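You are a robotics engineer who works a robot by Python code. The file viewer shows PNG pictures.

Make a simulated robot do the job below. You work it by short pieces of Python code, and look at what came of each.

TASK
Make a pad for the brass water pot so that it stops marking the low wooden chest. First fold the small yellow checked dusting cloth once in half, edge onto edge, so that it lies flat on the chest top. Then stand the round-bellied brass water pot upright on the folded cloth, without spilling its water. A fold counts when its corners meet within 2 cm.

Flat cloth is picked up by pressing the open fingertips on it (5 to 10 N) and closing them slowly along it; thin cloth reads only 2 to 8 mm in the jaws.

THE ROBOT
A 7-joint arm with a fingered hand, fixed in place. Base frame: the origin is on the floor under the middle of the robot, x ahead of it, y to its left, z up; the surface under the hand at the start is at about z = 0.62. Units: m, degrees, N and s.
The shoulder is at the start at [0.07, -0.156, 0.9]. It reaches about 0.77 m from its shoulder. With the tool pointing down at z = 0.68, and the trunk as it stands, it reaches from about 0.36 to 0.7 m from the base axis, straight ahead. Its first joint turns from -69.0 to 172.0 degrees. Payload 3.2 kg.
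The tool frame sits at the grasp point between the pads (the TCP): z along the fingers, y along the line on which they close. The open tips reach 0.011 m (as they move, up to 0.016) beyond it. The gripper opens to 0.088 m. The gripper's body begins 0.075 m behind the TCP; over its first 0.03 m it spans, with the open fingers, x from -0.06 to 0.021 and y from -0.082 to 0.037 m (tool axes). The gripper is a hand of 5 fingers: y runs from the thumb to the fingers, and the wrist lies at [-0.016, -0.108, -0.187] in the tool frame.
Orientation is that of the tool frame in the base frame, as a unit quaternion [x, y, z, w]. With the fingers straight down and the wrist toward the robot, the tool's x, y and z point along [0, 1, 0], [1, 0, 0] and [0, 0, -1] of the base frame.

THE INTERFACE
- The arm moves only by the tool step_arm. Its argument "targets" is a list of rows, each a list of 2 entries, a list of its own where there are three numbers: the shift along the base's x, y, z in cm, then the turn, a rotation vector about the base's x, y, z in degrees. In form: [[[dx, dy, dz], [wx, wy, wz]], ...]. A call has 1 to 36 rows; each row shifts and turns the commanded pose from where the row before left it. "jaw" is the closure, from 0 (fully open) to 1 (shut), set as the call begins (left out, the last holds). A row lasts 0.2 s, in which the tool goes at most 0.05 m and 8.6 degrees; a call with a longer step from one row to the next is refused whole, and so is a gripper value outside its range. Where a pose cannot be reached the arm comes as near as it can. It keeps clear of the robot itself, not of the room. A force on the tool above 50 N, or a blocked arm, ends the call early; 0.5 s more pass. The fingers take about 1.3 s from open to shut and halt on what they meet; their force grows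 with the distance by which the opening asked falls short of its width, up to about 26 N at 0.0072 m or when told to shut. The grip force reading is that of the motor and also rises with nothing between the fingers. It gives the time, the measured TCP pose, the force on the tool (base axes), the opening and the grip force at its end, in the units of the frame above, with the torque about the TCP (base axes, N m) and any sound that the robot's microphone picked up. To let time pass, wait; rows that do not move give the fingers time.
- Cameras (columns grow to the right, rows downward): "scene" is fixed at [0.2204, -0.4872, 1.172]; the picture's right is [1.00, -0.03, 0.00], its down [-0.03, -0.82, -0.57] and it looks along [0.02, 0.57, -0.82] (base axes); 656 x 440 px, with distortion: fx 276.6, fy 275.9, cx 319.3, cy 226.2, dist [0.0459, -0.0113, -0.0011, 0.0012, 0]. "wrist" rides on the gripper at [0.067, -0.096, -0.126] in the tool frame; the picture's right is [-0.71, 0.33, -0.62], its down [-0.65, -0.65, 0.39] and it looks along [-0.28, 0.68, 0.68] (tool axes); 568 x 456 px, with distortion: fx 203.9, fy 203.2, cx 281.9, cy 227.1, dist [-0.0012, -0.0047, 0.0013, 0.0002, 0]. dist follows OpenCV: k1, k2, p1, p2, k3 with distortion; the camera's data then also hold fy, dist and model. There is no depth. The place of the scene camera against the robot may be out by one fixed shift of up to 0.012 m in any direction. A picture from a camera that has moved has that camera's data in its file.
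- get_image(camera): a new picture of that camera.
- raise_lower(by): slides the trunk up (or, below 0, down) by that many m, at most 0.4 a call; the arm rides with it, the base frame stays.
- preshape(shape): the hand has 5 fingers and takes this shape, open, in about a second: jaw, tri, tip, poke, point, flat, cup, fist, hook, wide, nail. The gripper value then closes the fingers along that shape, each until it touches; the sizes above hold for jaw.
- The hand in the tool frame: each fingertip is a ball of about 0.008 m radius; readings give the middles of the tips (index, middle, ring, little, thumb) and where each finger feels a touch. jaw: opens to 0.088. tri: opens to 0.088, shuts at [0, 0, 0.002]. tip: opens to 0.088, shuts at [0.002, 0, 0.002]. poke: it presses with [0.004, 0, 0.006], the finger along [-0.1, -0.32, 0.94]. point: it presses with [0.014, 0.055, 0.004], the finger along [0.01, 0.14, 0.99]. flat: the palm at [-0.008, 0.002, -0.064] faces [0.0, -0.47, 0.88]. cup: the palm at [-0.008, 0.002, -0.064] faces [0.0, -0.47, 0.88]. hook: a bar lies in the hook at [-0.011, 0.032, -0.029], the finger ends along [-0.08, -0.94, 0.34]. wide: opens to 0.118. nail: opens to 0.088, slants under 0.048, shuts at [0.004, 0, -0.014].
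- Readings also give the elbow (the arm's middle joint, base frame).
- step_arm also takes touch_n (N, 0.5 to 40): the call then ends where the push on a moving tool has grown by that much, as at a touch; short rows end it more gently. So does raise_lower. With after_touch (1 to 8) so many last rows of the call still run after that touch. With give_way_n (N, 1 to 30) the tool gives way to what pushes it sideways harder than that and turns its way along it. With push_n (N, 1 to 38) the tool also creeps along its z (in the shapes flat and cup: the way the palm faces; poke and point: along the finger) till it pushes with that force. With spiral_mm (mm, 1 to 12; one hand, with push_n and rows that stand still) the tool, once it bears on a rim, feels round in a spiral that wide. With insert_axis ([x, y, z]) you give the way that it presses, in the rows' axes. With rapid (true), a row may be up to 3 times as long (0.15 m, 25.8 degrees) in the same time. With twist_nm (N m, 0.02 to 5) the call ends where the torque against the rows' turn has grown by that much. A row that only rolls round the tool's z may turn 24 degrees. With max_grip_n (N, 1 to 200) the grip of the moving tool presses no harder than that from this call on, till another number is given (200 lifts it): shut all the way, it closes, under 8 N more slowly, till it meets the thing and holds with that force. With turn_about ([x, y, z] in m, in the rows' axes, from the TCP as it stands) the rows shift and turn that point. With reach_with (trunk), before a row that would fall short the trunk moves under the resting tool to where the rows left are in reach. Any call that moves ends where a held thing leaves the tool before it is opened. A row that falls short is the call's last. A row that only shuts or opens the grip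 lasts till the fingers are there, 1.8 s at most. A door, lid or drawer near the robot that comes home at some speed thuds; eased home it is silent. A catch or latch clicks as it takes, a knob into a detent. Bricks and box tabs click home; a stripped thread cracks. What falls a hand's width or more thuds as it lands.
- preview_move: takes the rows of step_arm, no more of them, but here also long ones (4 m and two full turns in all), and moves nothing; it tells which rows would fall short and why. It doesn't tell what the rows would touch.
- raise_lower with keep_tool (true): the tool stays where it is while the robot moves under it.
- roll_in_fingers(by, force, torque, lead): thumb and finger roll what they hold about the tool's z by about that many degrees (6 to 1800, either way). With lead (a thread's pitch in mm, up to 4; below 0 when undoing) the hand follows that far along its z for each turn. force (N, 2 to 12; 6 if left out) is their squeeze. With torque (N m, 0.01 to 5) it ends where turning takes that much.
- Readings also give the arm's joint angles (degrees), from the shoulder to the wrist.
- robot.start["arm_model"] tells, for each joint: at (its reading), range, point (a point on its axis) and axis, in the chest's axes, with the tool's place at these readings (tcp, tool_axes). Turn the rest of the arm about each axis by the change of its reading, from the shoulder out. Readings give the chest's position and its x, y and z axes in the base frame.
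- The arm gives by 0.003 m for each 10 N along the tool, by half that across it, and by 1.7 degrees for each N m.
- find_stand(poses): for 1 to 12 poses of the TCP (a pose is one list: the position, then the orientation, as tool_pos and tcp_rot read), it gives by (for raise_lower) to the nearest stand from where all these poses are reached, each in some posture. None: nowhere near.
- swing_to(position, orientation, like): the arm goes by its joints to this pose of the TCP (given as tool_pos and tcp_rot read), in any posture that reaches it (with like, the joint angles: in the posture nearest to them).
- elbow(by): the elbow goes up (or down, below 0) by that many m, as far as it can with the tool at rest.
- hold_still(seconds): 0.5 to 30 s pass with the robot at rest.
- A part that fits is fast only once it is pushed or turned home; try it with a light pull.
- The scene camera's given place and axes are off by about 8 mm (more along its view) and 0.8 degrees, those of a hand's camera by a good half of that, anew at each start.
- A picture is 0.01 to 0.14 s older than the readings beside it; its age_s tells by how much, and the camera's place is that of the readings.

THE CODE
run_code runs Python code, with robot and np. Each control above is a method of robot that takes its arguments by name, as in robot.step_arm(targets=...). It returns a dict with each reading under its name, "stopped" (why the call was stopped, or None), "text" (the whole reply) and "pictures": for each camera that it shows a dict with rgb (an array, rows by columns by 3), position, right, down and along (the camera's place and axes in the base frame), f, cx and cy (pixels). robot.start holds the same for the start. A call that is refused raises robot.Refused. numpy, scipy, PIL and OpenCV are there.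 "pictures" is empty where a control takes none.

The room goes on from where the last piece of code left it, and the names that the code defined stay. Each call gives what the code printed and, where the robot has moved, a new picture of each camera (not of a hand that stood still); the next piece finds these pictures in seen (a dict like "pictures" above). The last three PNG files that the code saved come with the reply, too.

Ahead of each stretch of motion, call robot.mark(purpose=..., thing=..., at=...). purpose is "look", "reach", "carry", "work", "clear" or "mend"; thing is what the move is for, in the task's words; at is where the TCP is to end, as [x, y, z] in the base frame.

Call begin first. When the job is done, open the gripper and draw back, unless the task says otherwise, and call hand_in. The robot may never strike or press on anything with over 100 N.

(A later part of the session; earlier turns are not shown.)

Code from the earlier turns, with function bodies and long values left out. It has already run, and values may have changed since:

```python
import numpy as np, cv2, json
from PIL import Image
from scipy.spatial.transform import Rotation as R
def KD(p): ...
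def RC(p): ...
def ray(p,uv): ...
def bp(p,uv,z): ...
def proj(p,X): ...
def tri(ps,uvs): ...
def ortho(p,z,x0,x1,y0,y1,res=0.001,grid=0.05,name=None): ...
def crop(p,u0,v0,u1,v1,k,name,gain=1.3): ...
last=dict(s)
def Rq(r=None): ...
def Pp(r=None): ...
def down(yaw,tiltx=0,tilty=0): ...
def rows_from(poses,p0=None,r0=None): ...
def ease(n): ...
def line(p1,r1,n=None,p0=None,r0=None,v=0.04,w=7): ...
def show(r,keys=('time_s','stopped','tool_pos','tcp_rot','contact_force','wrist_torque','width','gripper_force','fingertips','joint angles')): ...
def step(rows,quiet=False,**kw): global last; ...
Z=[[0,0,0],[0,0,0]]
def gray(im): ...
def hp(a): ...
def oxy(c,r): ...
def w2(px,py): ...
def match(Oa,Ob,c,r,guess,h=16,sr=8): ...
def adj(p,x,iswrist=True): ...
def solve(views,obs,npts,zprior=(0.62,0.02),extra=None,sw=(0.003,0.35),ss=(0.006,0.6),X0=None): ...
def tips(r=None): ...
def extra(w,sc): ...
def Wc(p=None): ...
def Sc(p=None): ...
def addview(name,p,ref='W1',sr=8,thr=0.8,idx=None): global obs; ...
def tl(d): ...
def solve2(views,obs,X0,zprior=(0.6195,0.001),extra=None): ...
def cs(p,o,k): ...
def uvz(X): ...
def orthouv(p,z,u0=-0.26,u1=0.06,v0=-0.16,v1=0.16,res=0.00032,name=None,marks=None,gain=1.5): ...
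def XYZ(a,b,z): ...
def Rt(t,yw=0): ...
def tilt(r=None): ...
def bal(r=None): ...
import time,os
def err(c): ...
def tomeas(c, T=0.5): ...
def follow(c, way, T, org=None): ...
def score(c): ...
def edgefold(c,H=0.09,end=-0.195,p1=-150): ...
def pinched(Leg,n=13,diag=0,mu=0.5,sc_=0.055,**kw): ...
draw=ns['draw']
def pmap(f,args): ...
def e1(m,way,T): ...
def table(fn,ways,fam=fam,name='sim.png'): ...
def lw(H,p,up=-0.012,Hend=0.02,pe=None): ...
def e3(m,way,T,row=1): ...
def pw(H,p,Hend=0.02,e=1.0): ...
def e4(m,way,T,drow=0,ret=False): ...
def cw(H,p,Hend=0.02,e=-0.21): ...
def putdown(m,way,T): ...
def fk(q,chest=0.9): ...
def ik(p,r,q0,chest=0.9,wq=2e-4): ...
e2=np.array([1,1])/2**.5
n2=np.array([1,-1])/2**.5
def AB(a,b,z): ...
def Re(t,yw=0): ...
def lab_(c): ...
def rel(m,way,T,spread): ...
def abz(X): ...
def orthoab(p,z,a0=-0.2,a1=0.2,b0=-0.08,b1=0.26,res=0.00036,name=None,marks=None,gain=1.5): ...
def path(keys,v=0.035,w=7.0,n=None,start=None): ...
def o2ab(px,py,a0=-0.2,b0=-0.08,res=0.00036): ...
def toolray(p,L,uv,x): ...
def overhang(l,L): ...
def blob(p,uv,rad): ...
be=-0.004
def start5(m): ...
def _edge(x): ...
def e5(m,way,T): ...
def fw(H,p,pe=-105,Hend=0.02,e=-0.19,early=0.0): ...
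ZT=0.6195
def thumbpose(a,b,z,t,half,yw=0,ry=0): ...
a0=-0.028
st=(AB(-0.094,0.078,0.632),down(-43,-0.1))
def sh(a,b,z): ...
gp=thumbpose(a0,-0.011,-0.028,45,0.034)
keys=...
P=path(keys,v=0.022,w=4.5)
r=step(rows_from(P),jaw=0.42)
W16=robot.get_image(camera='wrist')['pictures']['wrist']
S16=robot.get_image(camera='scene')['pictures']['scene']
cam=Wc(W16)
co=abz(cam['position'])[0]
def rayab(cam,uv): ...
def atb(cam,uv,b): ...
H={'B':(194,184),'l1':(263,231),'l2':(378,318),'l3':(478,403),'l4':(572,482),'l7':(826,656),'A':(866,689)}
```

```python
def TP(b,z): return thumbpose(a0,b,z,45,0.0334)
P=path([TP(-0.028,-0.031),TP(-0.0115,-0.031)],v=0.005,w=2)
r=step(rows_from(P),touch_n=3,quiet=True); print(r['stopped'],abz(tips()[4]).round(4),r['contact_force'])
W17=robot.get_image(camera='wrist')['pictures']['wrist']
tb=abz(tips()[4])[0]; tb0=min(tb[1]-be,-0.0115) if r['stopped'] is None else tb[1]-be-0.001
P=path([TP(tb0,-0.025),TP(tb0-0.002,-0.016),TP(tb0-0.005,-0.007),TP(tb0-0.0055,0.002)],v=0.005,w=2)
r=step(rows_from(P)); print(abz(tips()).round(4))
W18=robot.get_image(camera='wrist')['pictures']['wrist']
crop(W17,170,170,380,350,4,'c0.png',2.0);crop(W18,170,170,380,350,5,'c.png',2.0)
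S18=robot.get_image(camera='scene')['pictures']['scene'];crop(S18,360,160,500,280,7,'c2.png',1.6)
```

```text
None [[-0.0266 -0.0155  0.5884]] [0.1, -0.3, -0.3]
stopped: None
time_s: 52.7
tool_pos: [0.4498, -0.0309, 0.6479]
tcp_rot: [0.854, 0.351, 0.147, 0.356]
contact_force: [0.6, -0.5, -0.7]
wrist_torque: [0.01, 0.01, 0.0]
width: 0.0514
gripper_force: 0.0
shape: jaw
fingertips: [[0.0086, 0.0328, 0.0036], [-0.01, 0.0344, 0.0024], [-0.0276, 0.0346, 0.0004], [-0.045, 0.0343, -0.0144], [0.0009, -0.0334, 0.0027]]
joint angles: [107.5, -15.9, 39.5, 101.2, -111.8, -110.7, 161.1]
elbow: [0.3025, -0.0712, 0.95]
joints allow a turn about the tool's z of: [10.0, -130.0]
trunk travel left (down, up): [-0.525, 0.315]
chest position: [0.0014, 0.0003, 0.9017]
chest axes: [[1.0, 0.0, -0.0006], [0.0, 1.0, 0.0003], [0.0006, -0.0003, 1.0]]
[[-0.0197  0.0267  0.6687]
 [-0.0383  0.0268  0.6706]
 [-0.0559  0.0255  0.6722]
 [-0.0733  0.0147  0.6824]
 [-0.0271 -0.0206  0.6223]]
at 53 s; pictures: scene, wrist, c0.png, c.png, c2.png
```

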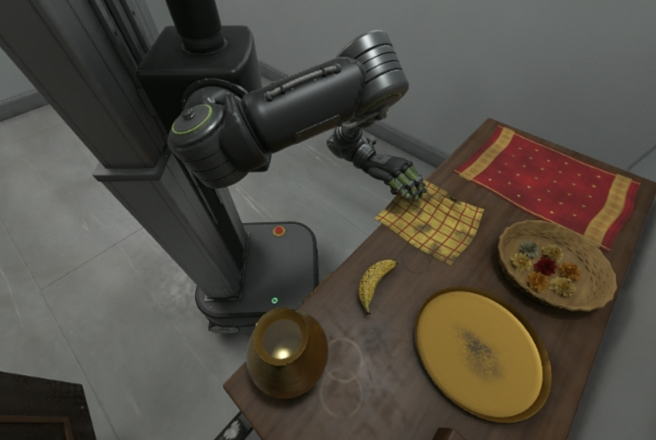

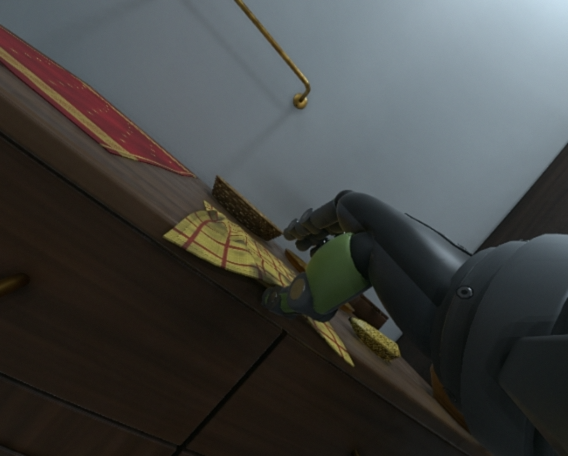

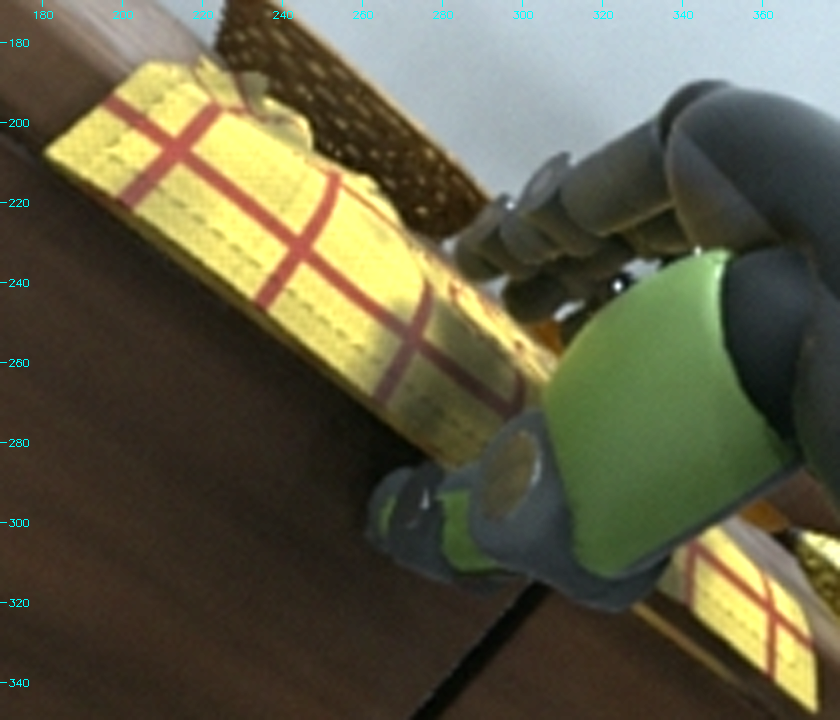

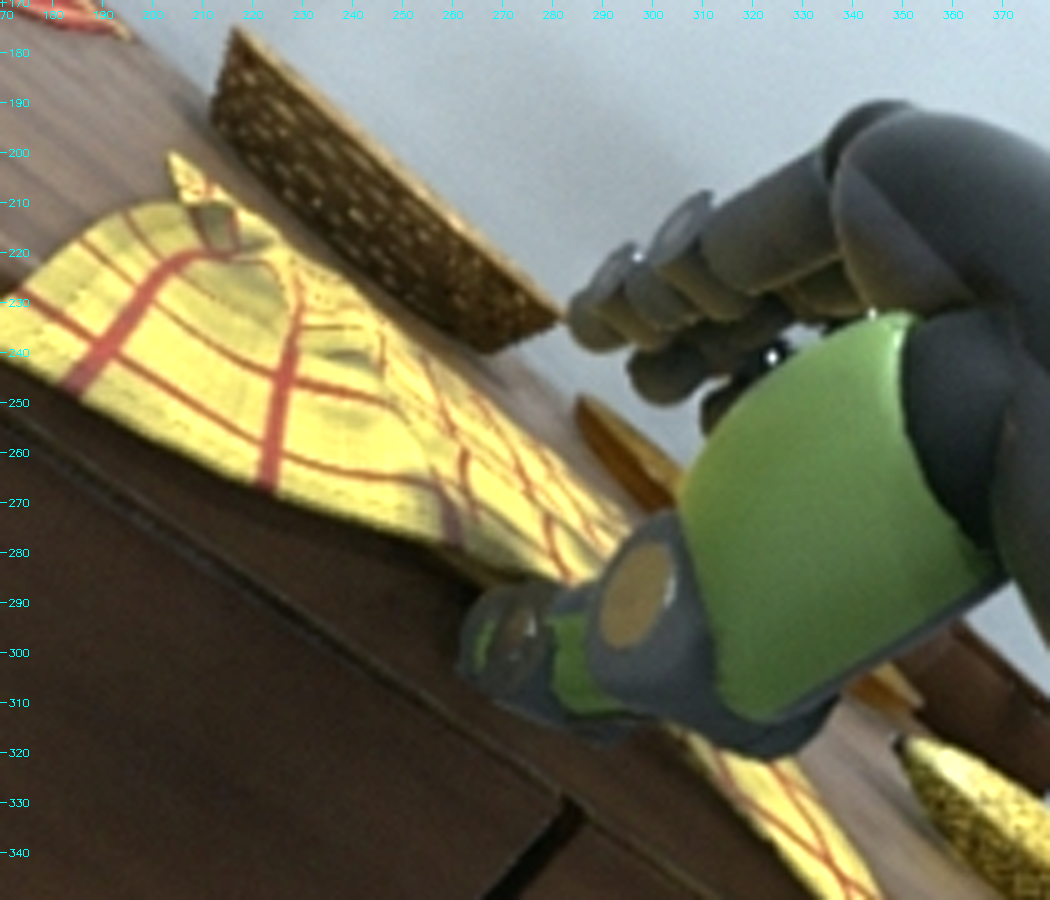

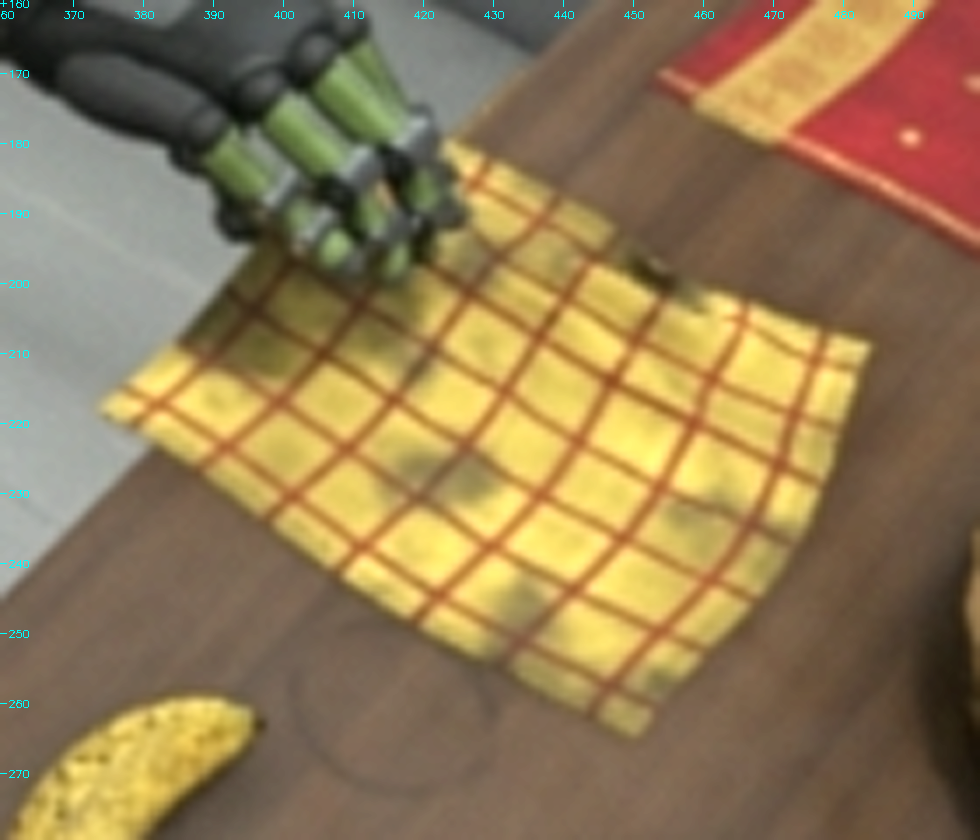

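```python
robot.mark(purpose='work',thing='yellow checked dusting cloth',at=[float(x) for x in Pp()+np.r_[0.003*n2,0.001]])
r=step([sh(0,0.001,0.001),sh(0,0.002,0),Z,Z,Z,Z,Z],jaw=1.0,max_grip_n=12)
print(abz(tips()).round(4))
W19=robot.get_image(camera='wrist')['pictures']['wrist']
crop(W19,150,170,380,390,4.5,'c.png',2.0)
S19=robot.get_image(camera='scene')['pictures']['scene'];crop(S19,360,160,500,280,7,'c2.png',1.6)
```

```text
stopped: None
time_s: 54.6
tool_pos: [0.4528, -0.0334, 0.6482]
tcp_rot: [0.854, 0.351, 0.147, 0.356]
contact_force: [0.5, 0.1, -0.5]
mean force: [0.14, -0.08, -0.14]
wrist_torque: [0.01, 0.01, 0.02]
width: 0.0234
gripper_force: 0.1
shape: jaw
fingertips: [[0.0087, 0.0347, 0.0031], [-0.0099, 0.009, 0.0039], [-0.028, 0.0081, 0.0006], [-0.045, 0.0343, -0.0144], [0.0001, -0.0166, 0.0014]]
joint angles: [107.8, -15.6, 39.3, 101.3, -111.9, -110.3, 160.8]
elbow: [0.2972, -0.0734, 0.954]
joints allow a turn about the tool's z of: [10.0, -130.0]
trunk travel left (down, up): [-0.525, 0.315]
chest position: [0.0014, 0.0002, 0.9017]
chest axes: [[1.0, 0.0, -0.0006], [0.0, 1.0, 0.0003], [0.0006, -0.0003, 1.0]]
[[-0.0193  0.0315  0.6707]
 [-0.0377  0.0139  0.6518]
 [-0.0558  0.0109  0.6535]
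 [-0.0729  0.0185  0.6827]
 [-0.0276 -0.0058  0.6354]]
at 56 s; pictures: scene, wrist, c.png, c2.png
```

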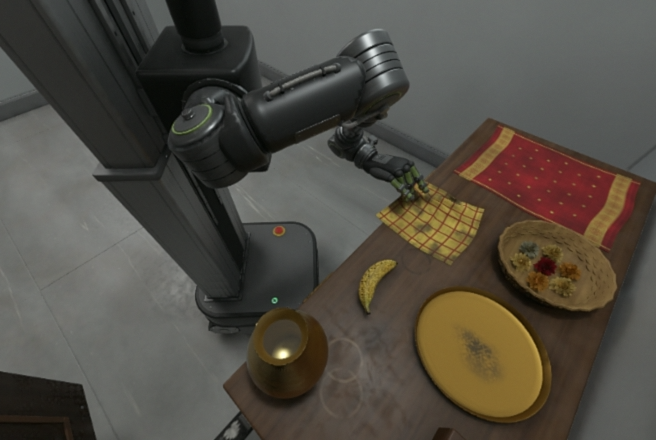

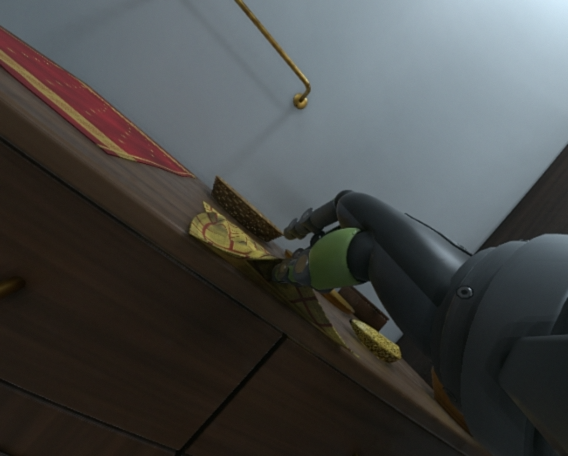

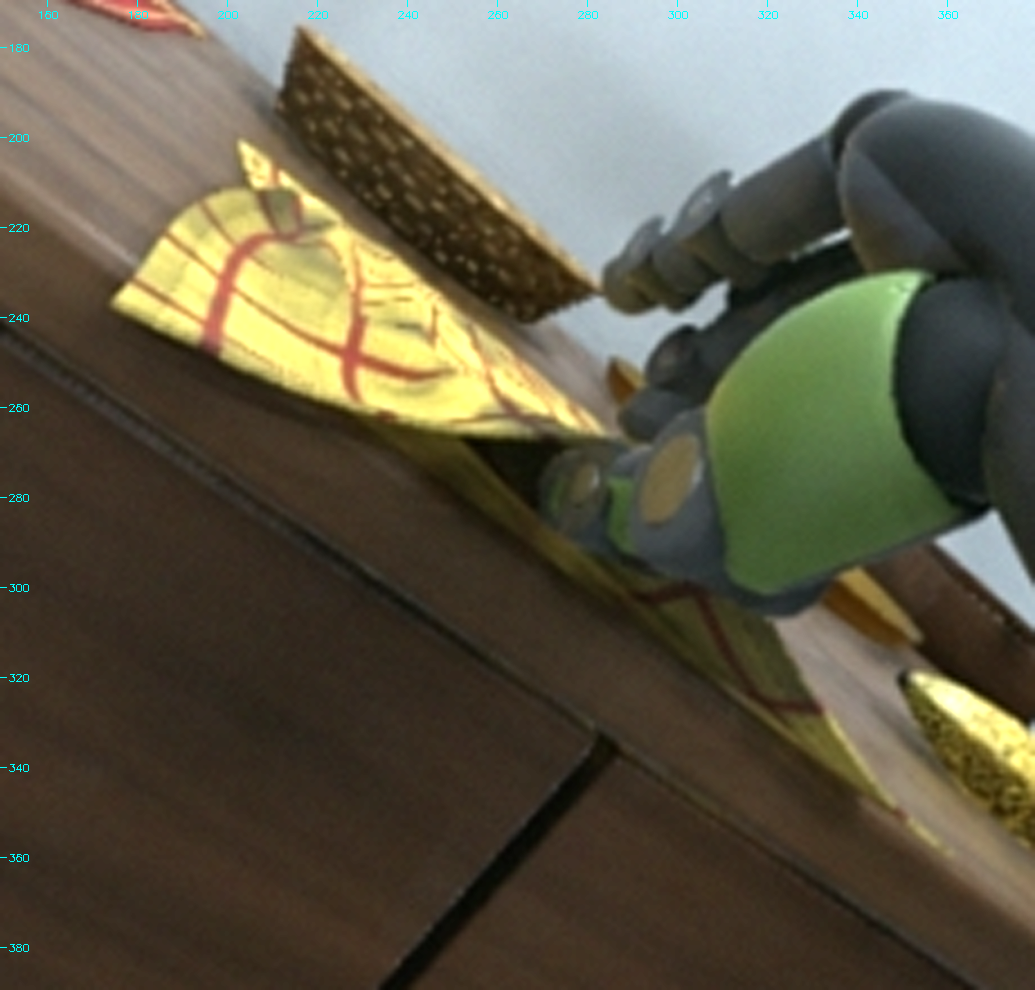

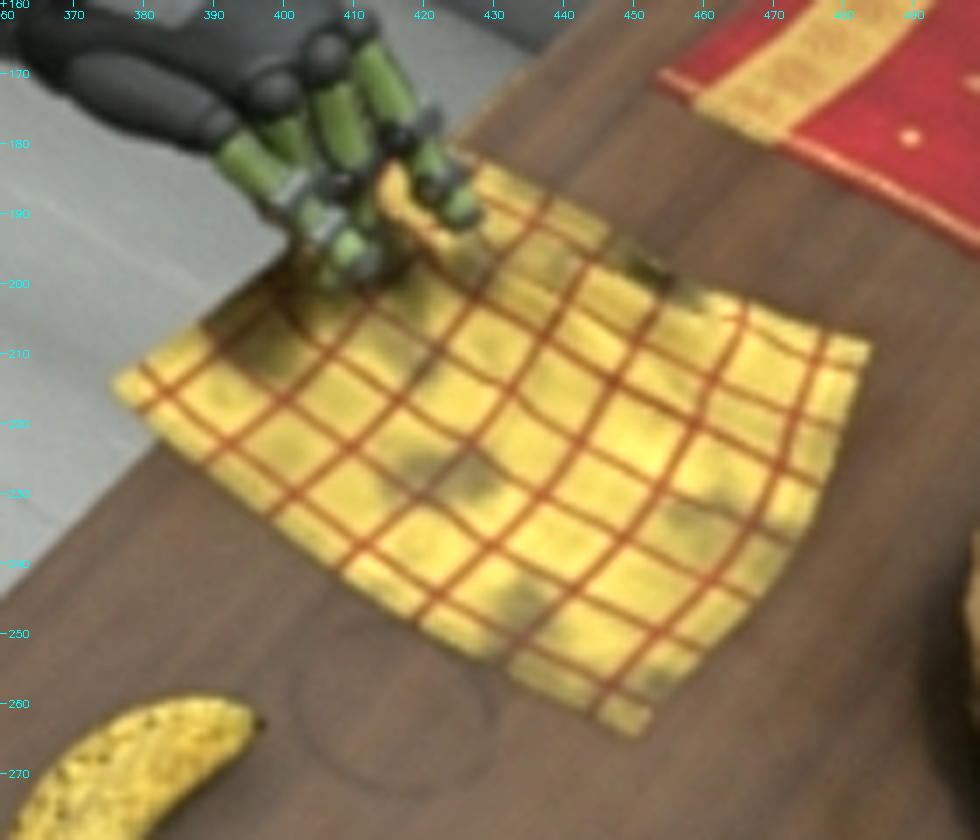

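```python
r=step([Z]*5,jaw=1.0,max_grip_n=14)
print(abz(tips()).round(4))
W20=robot.get_image(camera='wrist')['pictures']['wrist']
crop(W20,150,170,380,390,4.5,'c.png',2.0)
S20=robot.get_image(camera='scene')['pictures']['scene'];crop(S20,360,160,500,280,7,'c2.png',1.6)
```

```text
stopped: None
time_s: 57.6
tool_pos: [0.4528, -0.0334, 0.6482]
tcp_rot: [0.853, 0.351, 0.148, 0.355]
contact_force: [0.3, 0.4, 0.1]
mean force: [-0.05, -0.02, -0.18]
wrist_torque: [0.0, -0.02, -0.05]
width: 0.0
gripper_force: 14.1
shape: jaw
fingertips: [[0.0078, 0.0177, 0.0033], [-0.008, 0.0064, 0.0057], [-0.0287, 0.0055, -0.0003], [-0.0448, 0.0397, -0.0169], [0.0032, -0.0015, 0.0011]]
joint angles: [107.8, -15.6, 39.3, 101.3, -111.9, -110.3, 160.9]
elbow: [0.2972, -0.0734, 0.954]
joints allow a turn about the tool's z of: [10.0, -130.0]
trunk travel left (down, up): [-0.525, 0.315]
chest position: [0.0014, 0.0002, 0.9017]
chest axes: [[1.0, 0.0, -0.0006], [0.0, 1.0, 0.0003], [0.0006, -0.0003, 1.0]]
[[-0.0201  0.0197  0.6585]
 [-0.0358  0.0134  0.6487]
 [-0.0565  0.0084  0.6522]
 [-0.0728  0.0207  0.6882]
 [-0.0246  0.0046  0.6464]]
at 58 s; pictures: scene, wrist, c.png, c2.png
```

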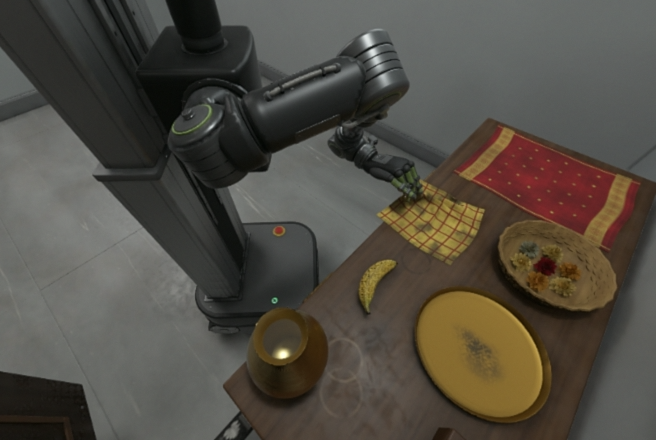

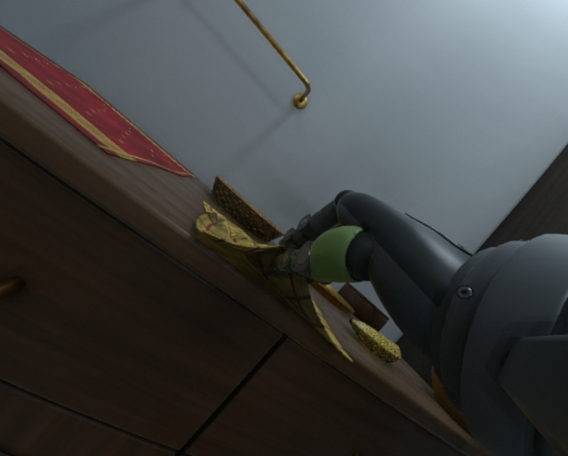

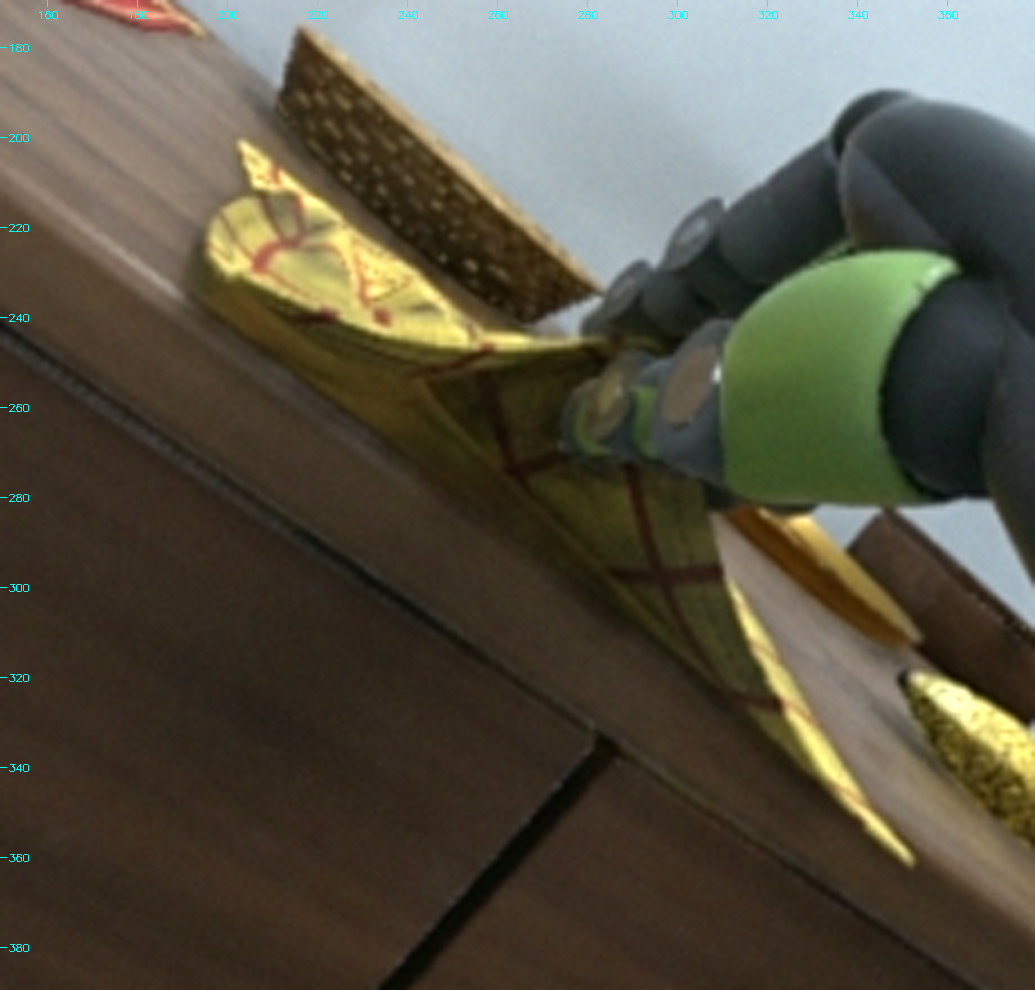

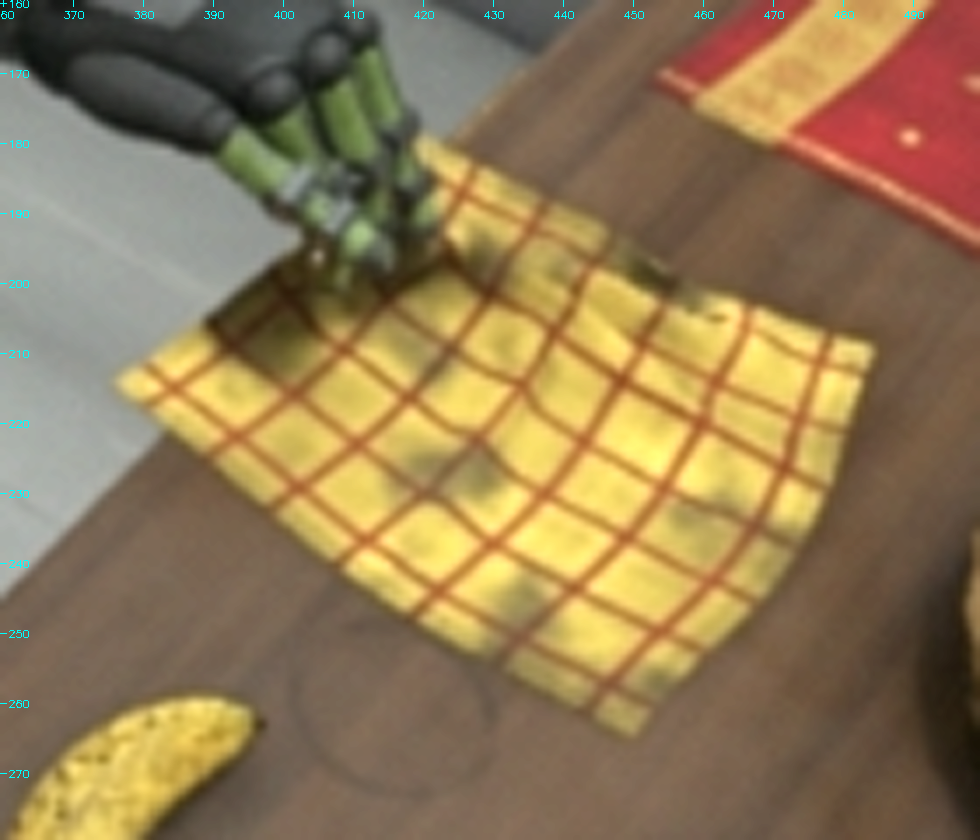

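```python
robot.mark(purpose='work',thing='yellow checked dusting cloth',at=[float(x) for x in AB(a0,0.16,0.642)])
keys=[(AB(a0,0.016,0.660),Re(28)),(AB(a0,0.036,0.668),Re(12)),(AB(a0,0.065,0.671),Re(3))]
P=path(keys,v=0.008,w=4)
print(len(P))
r=step(rows_from(P),jaw=1.0)
print(abz(tips()).round(4))
W21=robot.get_image(camera='wrist')['pictures']['wrist']
crop(W21,60,100,420,440,3,'c.png',1.8)
S21=robot.get_image(camera='scene')['pictures']['scene'];crop(S21,360,160,500,280,7,'c2.png',1.6)
```

```text
13
stopped: None
time_s: 60.7
tool_pos: [0.4958, -0.0769, 0.6713]
tcp_rot: [0.924, 0.382, 0.01, 0.023]
contact_force: [1.4, -0.9, 0.1]
wrist_torque: [0.01, 0.0, -0.01]
width: 0.0
gripper_force: 14.6
shape: jaw
fingertips: [[0.0078, 0.0177, 0.0033], [-0.008, 0.0064, 0.0057], [-0.0287, 0.0055, -0.0003], [-0.0448, 0.0397, -0.0169], [0.0027, -0.0017, 0.0012]]
joint angles: [122.3, 23.2, 47.8, 109.5, -104.1, -77.7, 128.1]
elbow: [0.2788, -0.2338, 1.0097]
joints allow a turn about the tool's z of: [110.0, -80.0]
trunk travel left (down, up): [-0.525, 0.315]
chest position: [0.001, -0.0007, 0.9003]
chest axes: [[1.0, 0.0, -0.0008], [0.0, 1.0, 0.0008], [0.0008, -0.0008, 1.0]]
[[-0.0204  0.0839  0.6689]
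 [-0.0362  0.0727  0.6659]
 [-0.0569  0.0715  0.6718]
 [-0.073   0.1048  0.6901]
 [-0.0254  0.0644  0.67  ]]
at 61 s; pictures: scene, wrist, c.png, c2.png
```

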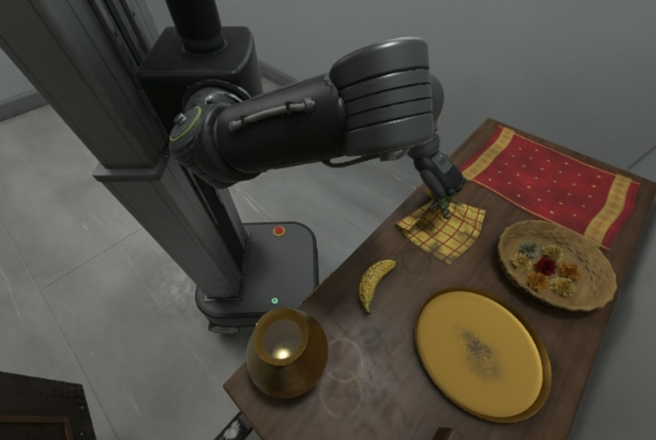

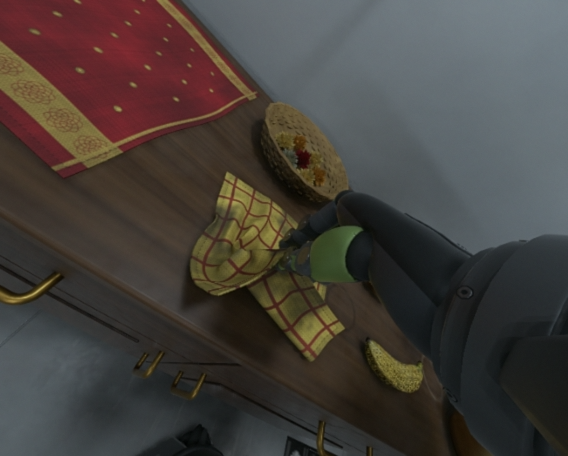

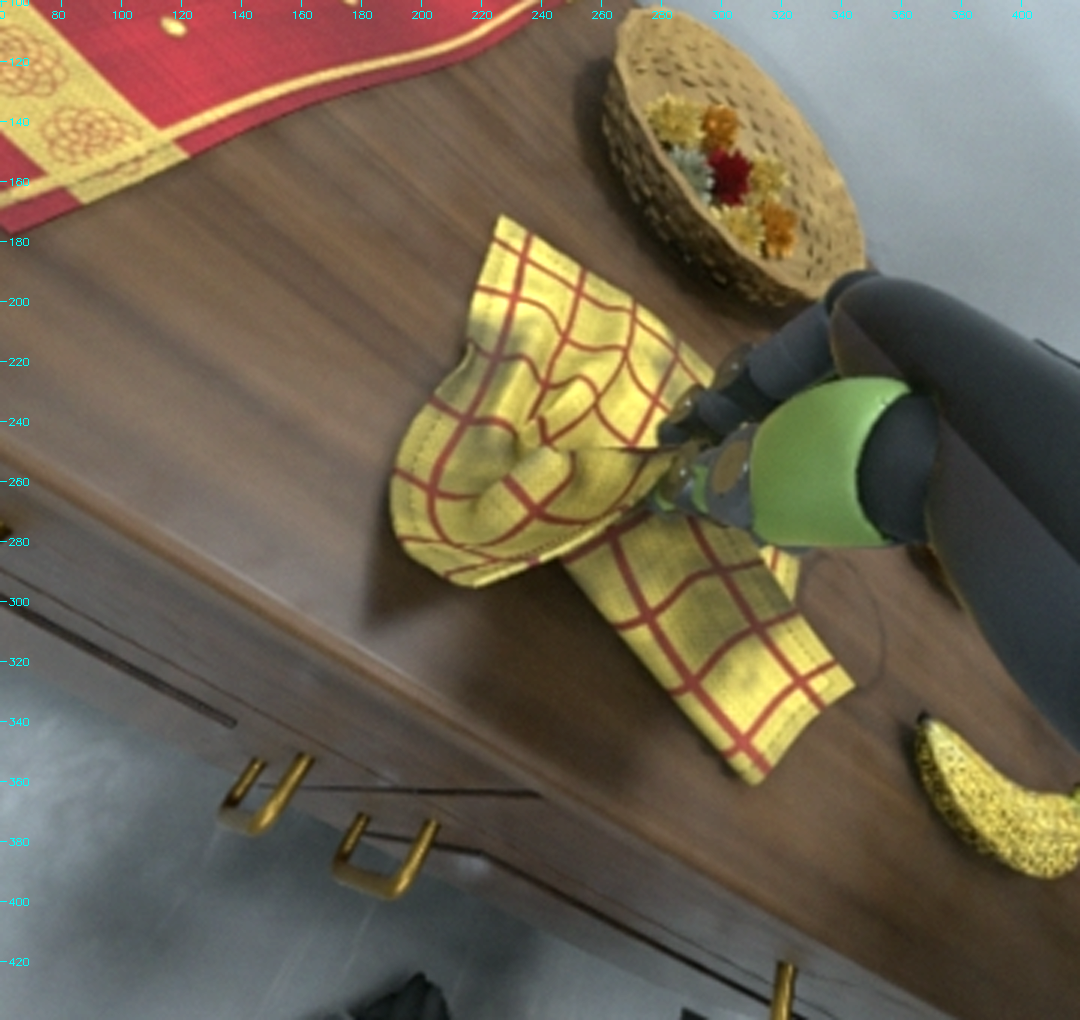

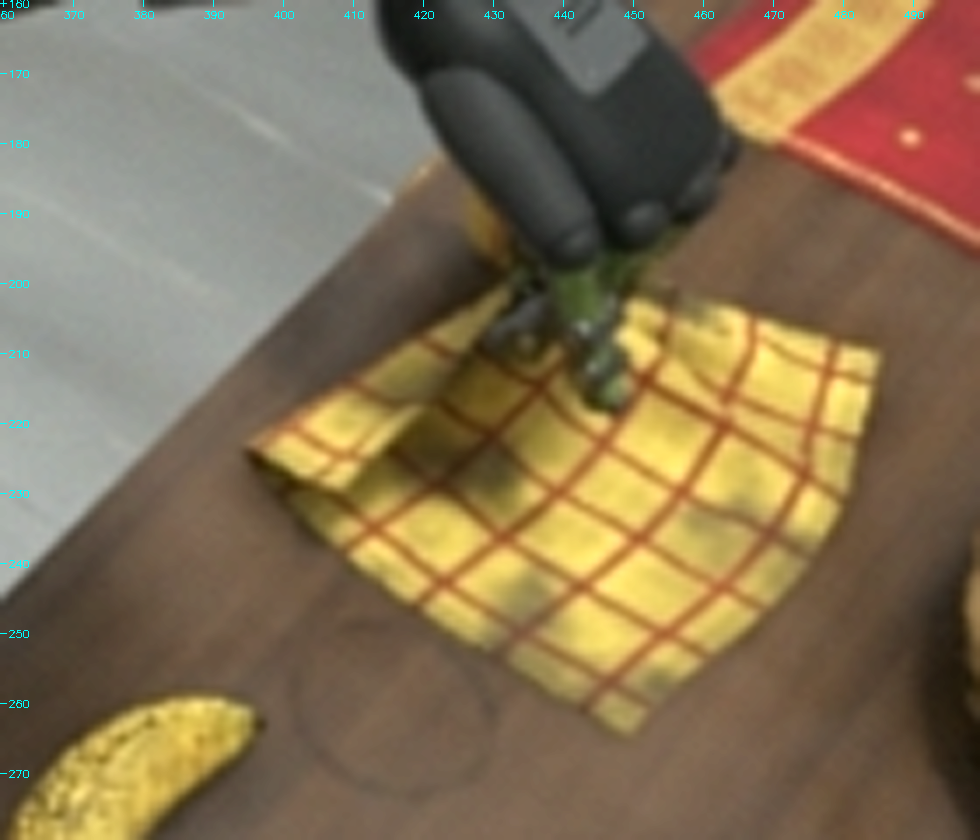

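```python
crop(W21,180,190,320,320,8,'c.png',1.9)
crop(S21,415,175,475,225,16,'c2.png',2.0)
cw_=Wc(W21);cs_=Sc(S21)
print('cam',abz(cw_['position']))
for k,(a,b) in {'A':((347,486),(854,686)),'C':((879,352),(503,216)),'Bq':((470,200),(470,585))}.items():
    X,e=tri([cs_,cw_],[cs(a,(360,160),7),cs(b,(60,100),3)]); print(k,abz(X).round(4),np.round(e,4))
o_=cw_['position']; d=ray(cw_,[cs((470,585),(60,100),3)])[0]
for t in np.arange(0.10,0.22,0.02): X=o_+d*t; print(abz(X).round(3),proj(cs_,X).round(1),round(np.linalg.norm(X-Pp()),3))
orthoab(cw_,0.62,name='o1.png',marks=tips())
```

```text
cam [[ 0.04765151 -0.04524563  0.80037464]]
A [[-0.1303  0.061   0.6567]] [0.0019 0.0019]
C [[0.069  0.1588 0.6231]] [0.0005 0.0005]
Bq [[0.0087 0.0206 0.6492]] [0.0048 0.0048]
[[ 0.023 -0.009  0.71 ]] [[424.8 160.8]] 0.099
[[ 0.019 -0.002  0.692]] [[424.1 168.9]] 0.085
[[0.014 0.006 0.674]] [[423.4 176.8]] 0.073
[[0.009 0.013 0.656]] [[422.8 184.5]] 0.066
[[0.004 0.02  0.639]] [[422.1 191.9]] 0.065
[[-0.001  0.028  0.621]] [[421.5 199.1]] 0.069
at 61 s; pictures: c.png, c2.png, o1.png
```

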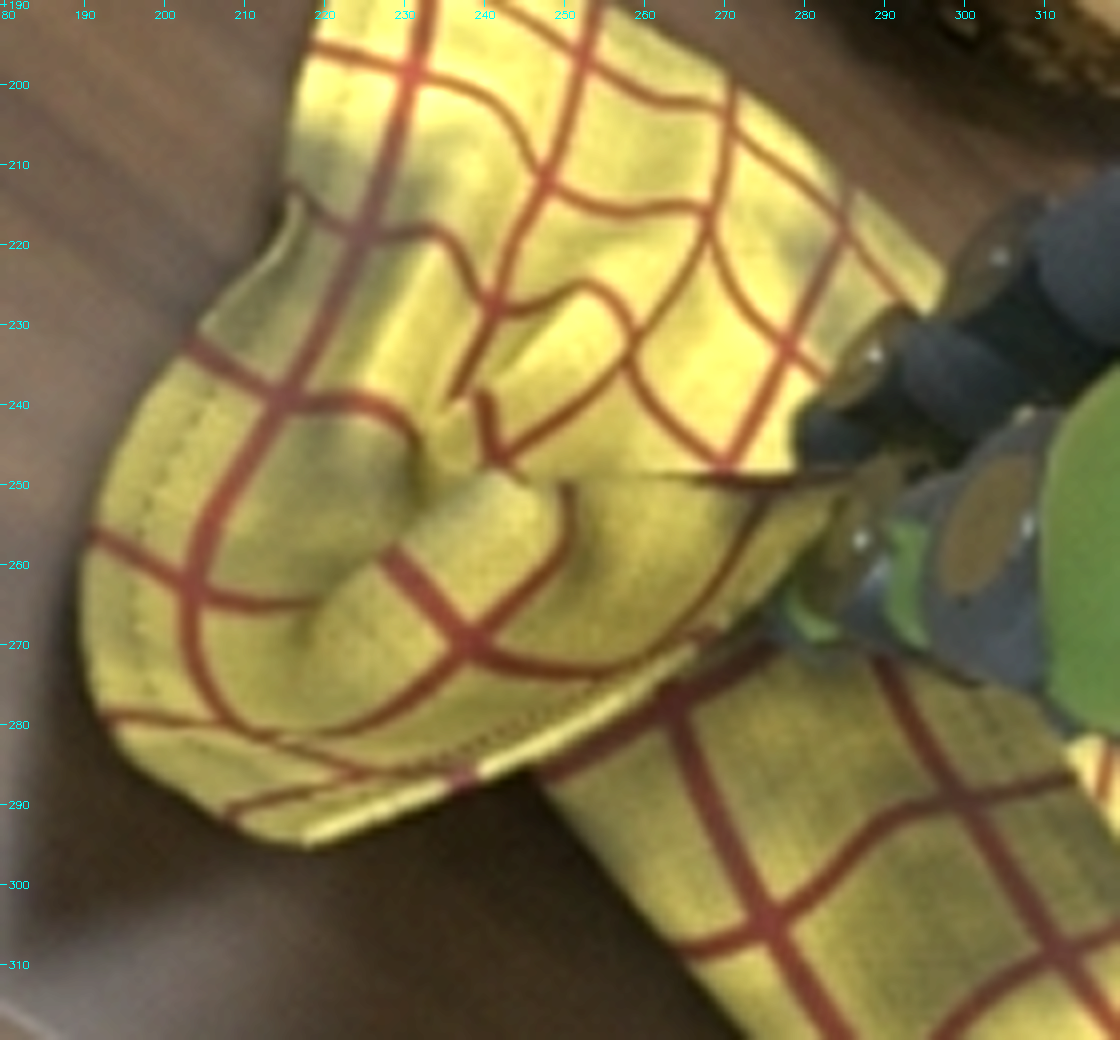

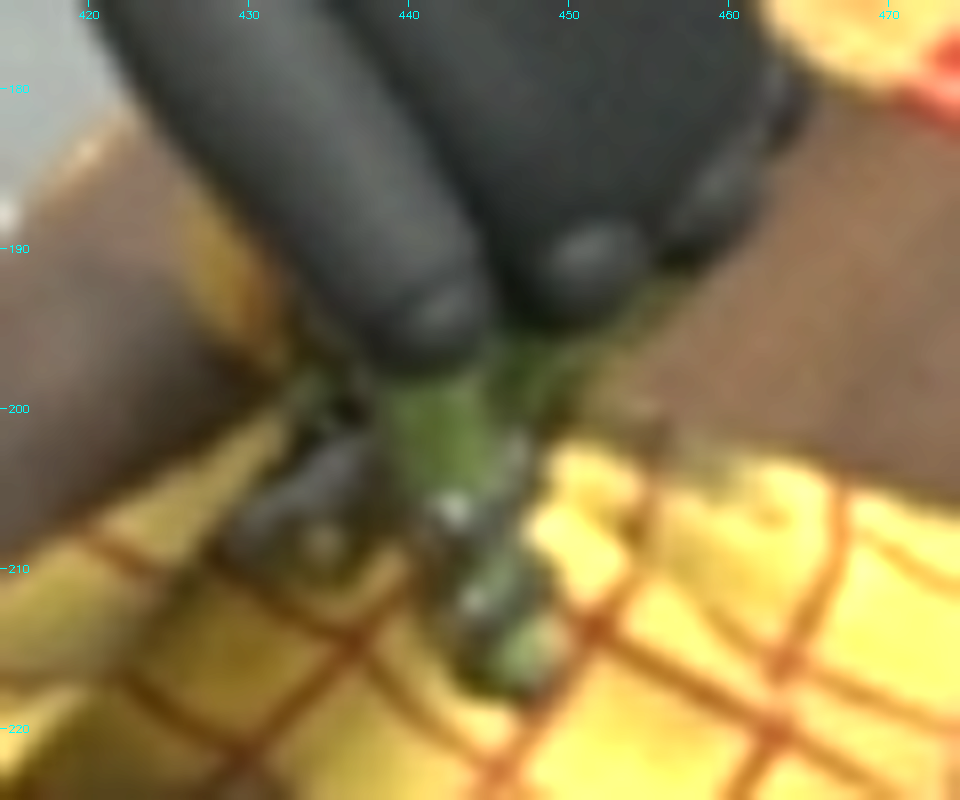

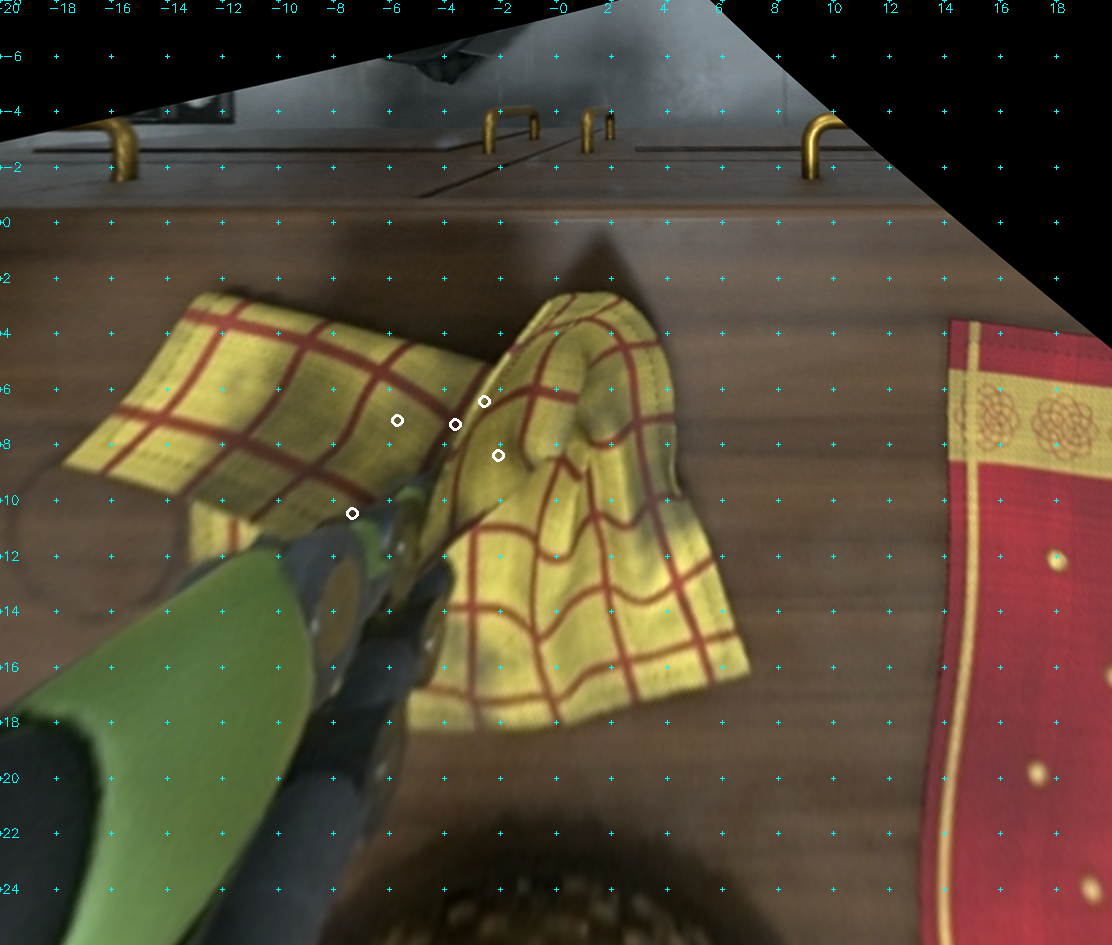

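```python
src3=open('mycloth.py').read()
src3=src3.replace("s.side={};s.pi=np.zeros(0,int)","""s.side={};s.pi=np.zeros(0,int)
        s.Hg=np.array([(a,b,o[0],o[1]) for (a,b),o in ed.items() if len(o)==2]);Hg=s.Hg
        fl=np.cross(X[Hg[:,1]]-X[Hg[:,0]],X[Hg[:,2]]-X[Hg[:,0]])[:,2]<0;Hg[fl]=Hg[fl][:,[0,1,3,2]]
        s.kh=9.81*Leg**3/(h*h)*((X[Hg[:,1]]-X[Hg[:,0]])**2).sum(1)/(h*h);s.th0=np.zeros(len(Hg));s.hinge=False;s.yl=None;s.thp=np.zeros(len(Hg))
        s.Hs=sp.csr_matrix((np.ones(Hg.size),(Hg.T.ravel(),np.arange(Hg.size))),shape=(N,Hg.size))
    def ang(s,x):
        Hg=s.Hg;x0=x[Hg[:,0]];e=x[Hg[:,1]]-x0;a=x[Hg[:,2]]-x0;b=x[Hg[:,3]]-x0
        cr=lambda p,q:np.stack([p[:,1]*q[:,2]-p[:,2]*q[:,1],p[:,2]*q[:,0]-p[:,0]*q[:,2],p[:,0]*q[:,1]-p[:,1]*q[:,0]],1)
        dot=lambda p,q:np.einsum('ij,ij->i',p,q)
        n1=cr(e,a);n2=cr(b,e);l2=dot(e,e);l=np.sqrt(l2)
        th=np.arctan2(l*dot(n1,b),dot(n1,n2))
        g2=n1*(l/dot(n1,n1))[:,None];g3=n2*(l/dot(n2,n2))[:,None];ta=(dot(a,e)/l2)[:,None];tb=(dot(b,e)/l2)[:,None]
        return th,np.stack([-(1-ta)*g2-(1-tb)*g3,-ta*g2-tb*g3,g2,g3])
    def bend(s,x,v):
        if not s.hinge: return -s.Q@(x+0.002*v)
        if s.cnt%2==1 or not hasattr(s,'fb'):
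            th,g=s.ang(x);th=s.thp+(th-s.thp+np.pi)%(2*np.pi)-np.pi;s.thp=th;d=th-s.th0
            if s.yl: dd=np.clip(d,-s.yl,s.yl);s.th0=th-dd;d=dd
            s.fb=-(s.Hs@(g*(s.kh*d)[None,:,None]).reshape(-1,3))
        return s.fb-s.Q@(0.002*v)""").replace("-s.Q@(x+0.002*v)-6*v;f","+s.bend(x,v)-6*v;f")
ns={}; exec(src3,ns); Cloth=ns['Cloth']; open('mycloth2.py','w').write(src3)
# model axes: x = -(b+0.028), y = a+0.031 ; material (m0 from the front hem, m1 toward the creased side)
def tosim(X): q=abz(X); return np.c_[-(q[:,1]+0.028),q[:,0]+0.031,q[:,2]-0.620]
def dirsim(d): return np.array([-d[:2]@n2,d[:2]@e2,d[2]])
def mat(l,k): return (min(max((k-0.5)*0.202/7,0),0.202),min(max(0.101-(l-0.5)*0.202/7,-0.101),0.101))
def wmat(c,M):
    W=np.zeros((len(M),c.n*c.n))
    for q,(a,b) in enumerate(M):
        i=min(int(a/c.h),c.n-2);j=min(int((b+c.L/2)/c.h),c.n-2);fa=a/c.h-i;fb=(b+c.L/2)/c.h-j
        for di,dj,w_ in ((0,0,(1-fa)*(1-fb)),(1,0,fa*(1-fb)),(0,1,(1-fa)*fb),(1,1,fa*fb)): W[q,(i+di)*c.n+j+dj]=w_
    return W
def _edge2(x): return x[:,0]<=-0.024
def creased(m,amp=1.2,yl=None):
    c=Cloth(**m,edge=_edge2); c.hinge=True
    s_=0.101-c.M[:,1]; t_=c.M[:,0]
    G=lambda x,mu,sg:np.exp(-0.5*((x-mu)/sg)**2)
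    z=0.0055*G(s_,0.058+0.1*np.clip(t_-0.12,0,1),0.008)*G(t_,0.125,0.05)+0.0065*G(s_,0.026,0.008)*G(t_,0.135,0.035)+0.005*G(s_,0,0.008)*G(t_,0.122,0.012)
    X=c.x.copy();X[:,2]=z*amp; c.th0=c.ang(X)[0]; c.thp=c.th0.copy(); c.x[:,2]=z; c.yl=yl and yl*c.h
    c.run(0.35); return c
def grasp(c,yw=0):
    n=c.n;j=n//2; ids=np.array([j,j-1,n+j,n+j-1]); c.pin=ids; p0=c.x[ids].copy(); M=c.M[ids]
    pc=np.array([-0.036,0.003,0.028]); Rm=R.from_euler('y',-45,degrees=True)*R.from_euler('x',yw,degrees=True)
    p1=pc+Rm.apply(np.c_[0.013-M[:,0],M[:,1],0*M[:,0]])
    c.run(0.6,lambda t:p0+(p1-p0)*t+np.array([0.01,0,0])*np.sin(np.pi*t))
def firstleg(c): follow(c,[(-0.036,0.003,0.028,-45,0),(-0.046,0.003,0.039,-62,0),(-0.066,0.003,0.046,-78,0),(-0.095,0.003,0.049,-87,0)],0.9)
cp=lambda q:cs(q,(180,190),8); cq=lambda q:cs(q,(60,100),3)
ob21={(0.5,0.5):cp((305,842)),(1,0.5):cp((460,778)),(2,0.5):cp((695,635)),(0.5,1):cp((225,815)),(0.5,2):cp((103,718)),(0.5,3):cp((92,537)),(0.5,4):cp((188,345)),(0.5,5):cp((297,200)),(0.5,6):cp((310,45)),(0.5,7.5):cq((503,216)),
(1,1):cp((365,775)),(1,2):cp((240,728)),(1,3):cp((195,590)),(1,4):cp((285,405)),(1,5):cp((362,235)),(1,6):cp((412,75)),(2,1):cp((600,675)),(2,2):cp((470,650)),(3,1):cp((765,495)),(2,5):cp((495,310)),(2,6):cp((547,185)),(2,7):cp((587,62)),(3,4):cp((500,460)),(3,5):cp((630,358)),(3,6):cp((710,215)),(3,7):cp((730,122)),(4,6):cp((790,350)),(4,7):cp((845,230)),(4,5):cp((728,470)),
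(7.5,0.5):cq((854,686)),(7,1):cq((801,683)),(6,1):cq((757,629)),(5,1):cq((723,571)),(7,2):cq((743,744)),(6,2):cq((692,686)),(5,2):cq((650,618)),(4,2):cq((612,535))}
def fitrays(c,ob,cam,T=0.7,pts3=None,gain=15000):
    M=np.array([mat(*k) for k in ob]); W=wmat(c,M); Dd=np.array([dirsim(ray(cam,[q])[0]) for q in ob.values()]); o=tosim(cam['position'])[0]
    if pts3: W3_=wmat(c,np.array([mat(*k) for k in pts3])); X3=np.array(list(pts3.values()))
    p=c.x[c.pin].copy() if c.pin is not None else None; N=int(T/c.dt)
    def resid():
        q=W@c.x-o; return q-Dd*(q*Dd).sum(1)[:,None]
    for k in range(N):
        f=-W.T@resid()
        if pts3: f+=W3_.T@(X3-W3_@c.x)
        c.v+=c.dt*f*gain*min(1,2*k/N); c.step(p)
    return np.sqrt((resid()**2).sum(1).mean()),resid
p3={(7.5,0.5):tosim(AB(-0.130,0.061,0.657))[0],(7.5,7.5):tosim(AB(-0.122,0.169,0.62))[0],(0.5,7.5):tosim(AB(0.071,0.160,0.621))[0]}
fam3=[dict(n=15,Leg=0.017,c=9,diag=2,mu=.4,mus=.4),dict(n=17,Leg=0.018,c=11,diag=0,mu=.4,mus=.5),dict(n=17,Leg=0.015,c=11,diag=1,mu=.45,mus=.4)]
t0=time.time();ims=[];st21={}
for i,m in enumerate(fam3):
    c=creased(m,yl=110); grasp(c,-25); firstleg(c); a_=draw(c.x,c.T,size=330,sc=1200,label='pred',views=((90,55),))
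    e,rs=fitrays(c,ob21,cw_,pts3=p3); b_=draw(c.x,c.T,size=330,sc=1200,label='fit',views=((90,55),(180,25)))
    p=c.x[c.pin].copy(); c.run(0.5,lambda t:p); st21[i]=c
    print(i,round(e,4),round(np.sqrt((rs()**2).sum(1).mean()),4),c.corners()['B'].round(3),round(time.time()-t0))
    ims.append(np.hstack([a_,b_[:330],b_[330:],draw(c.x,c.T,size=330,sc=1200,label='free',views=((90,55),))]))
Image.fromarray(np.vstack(ims)).save('sim.png')
```

```text
0 0.0093 0.028 [-0.066  0.052  0.   ] 5
1 0.0064 0.0221 [-0.033  0.049  0.   ] 12
2 0.0095 0.0217 [-0.02   0.064  0.036] 19
at 61 s; pictures: sim.png
```

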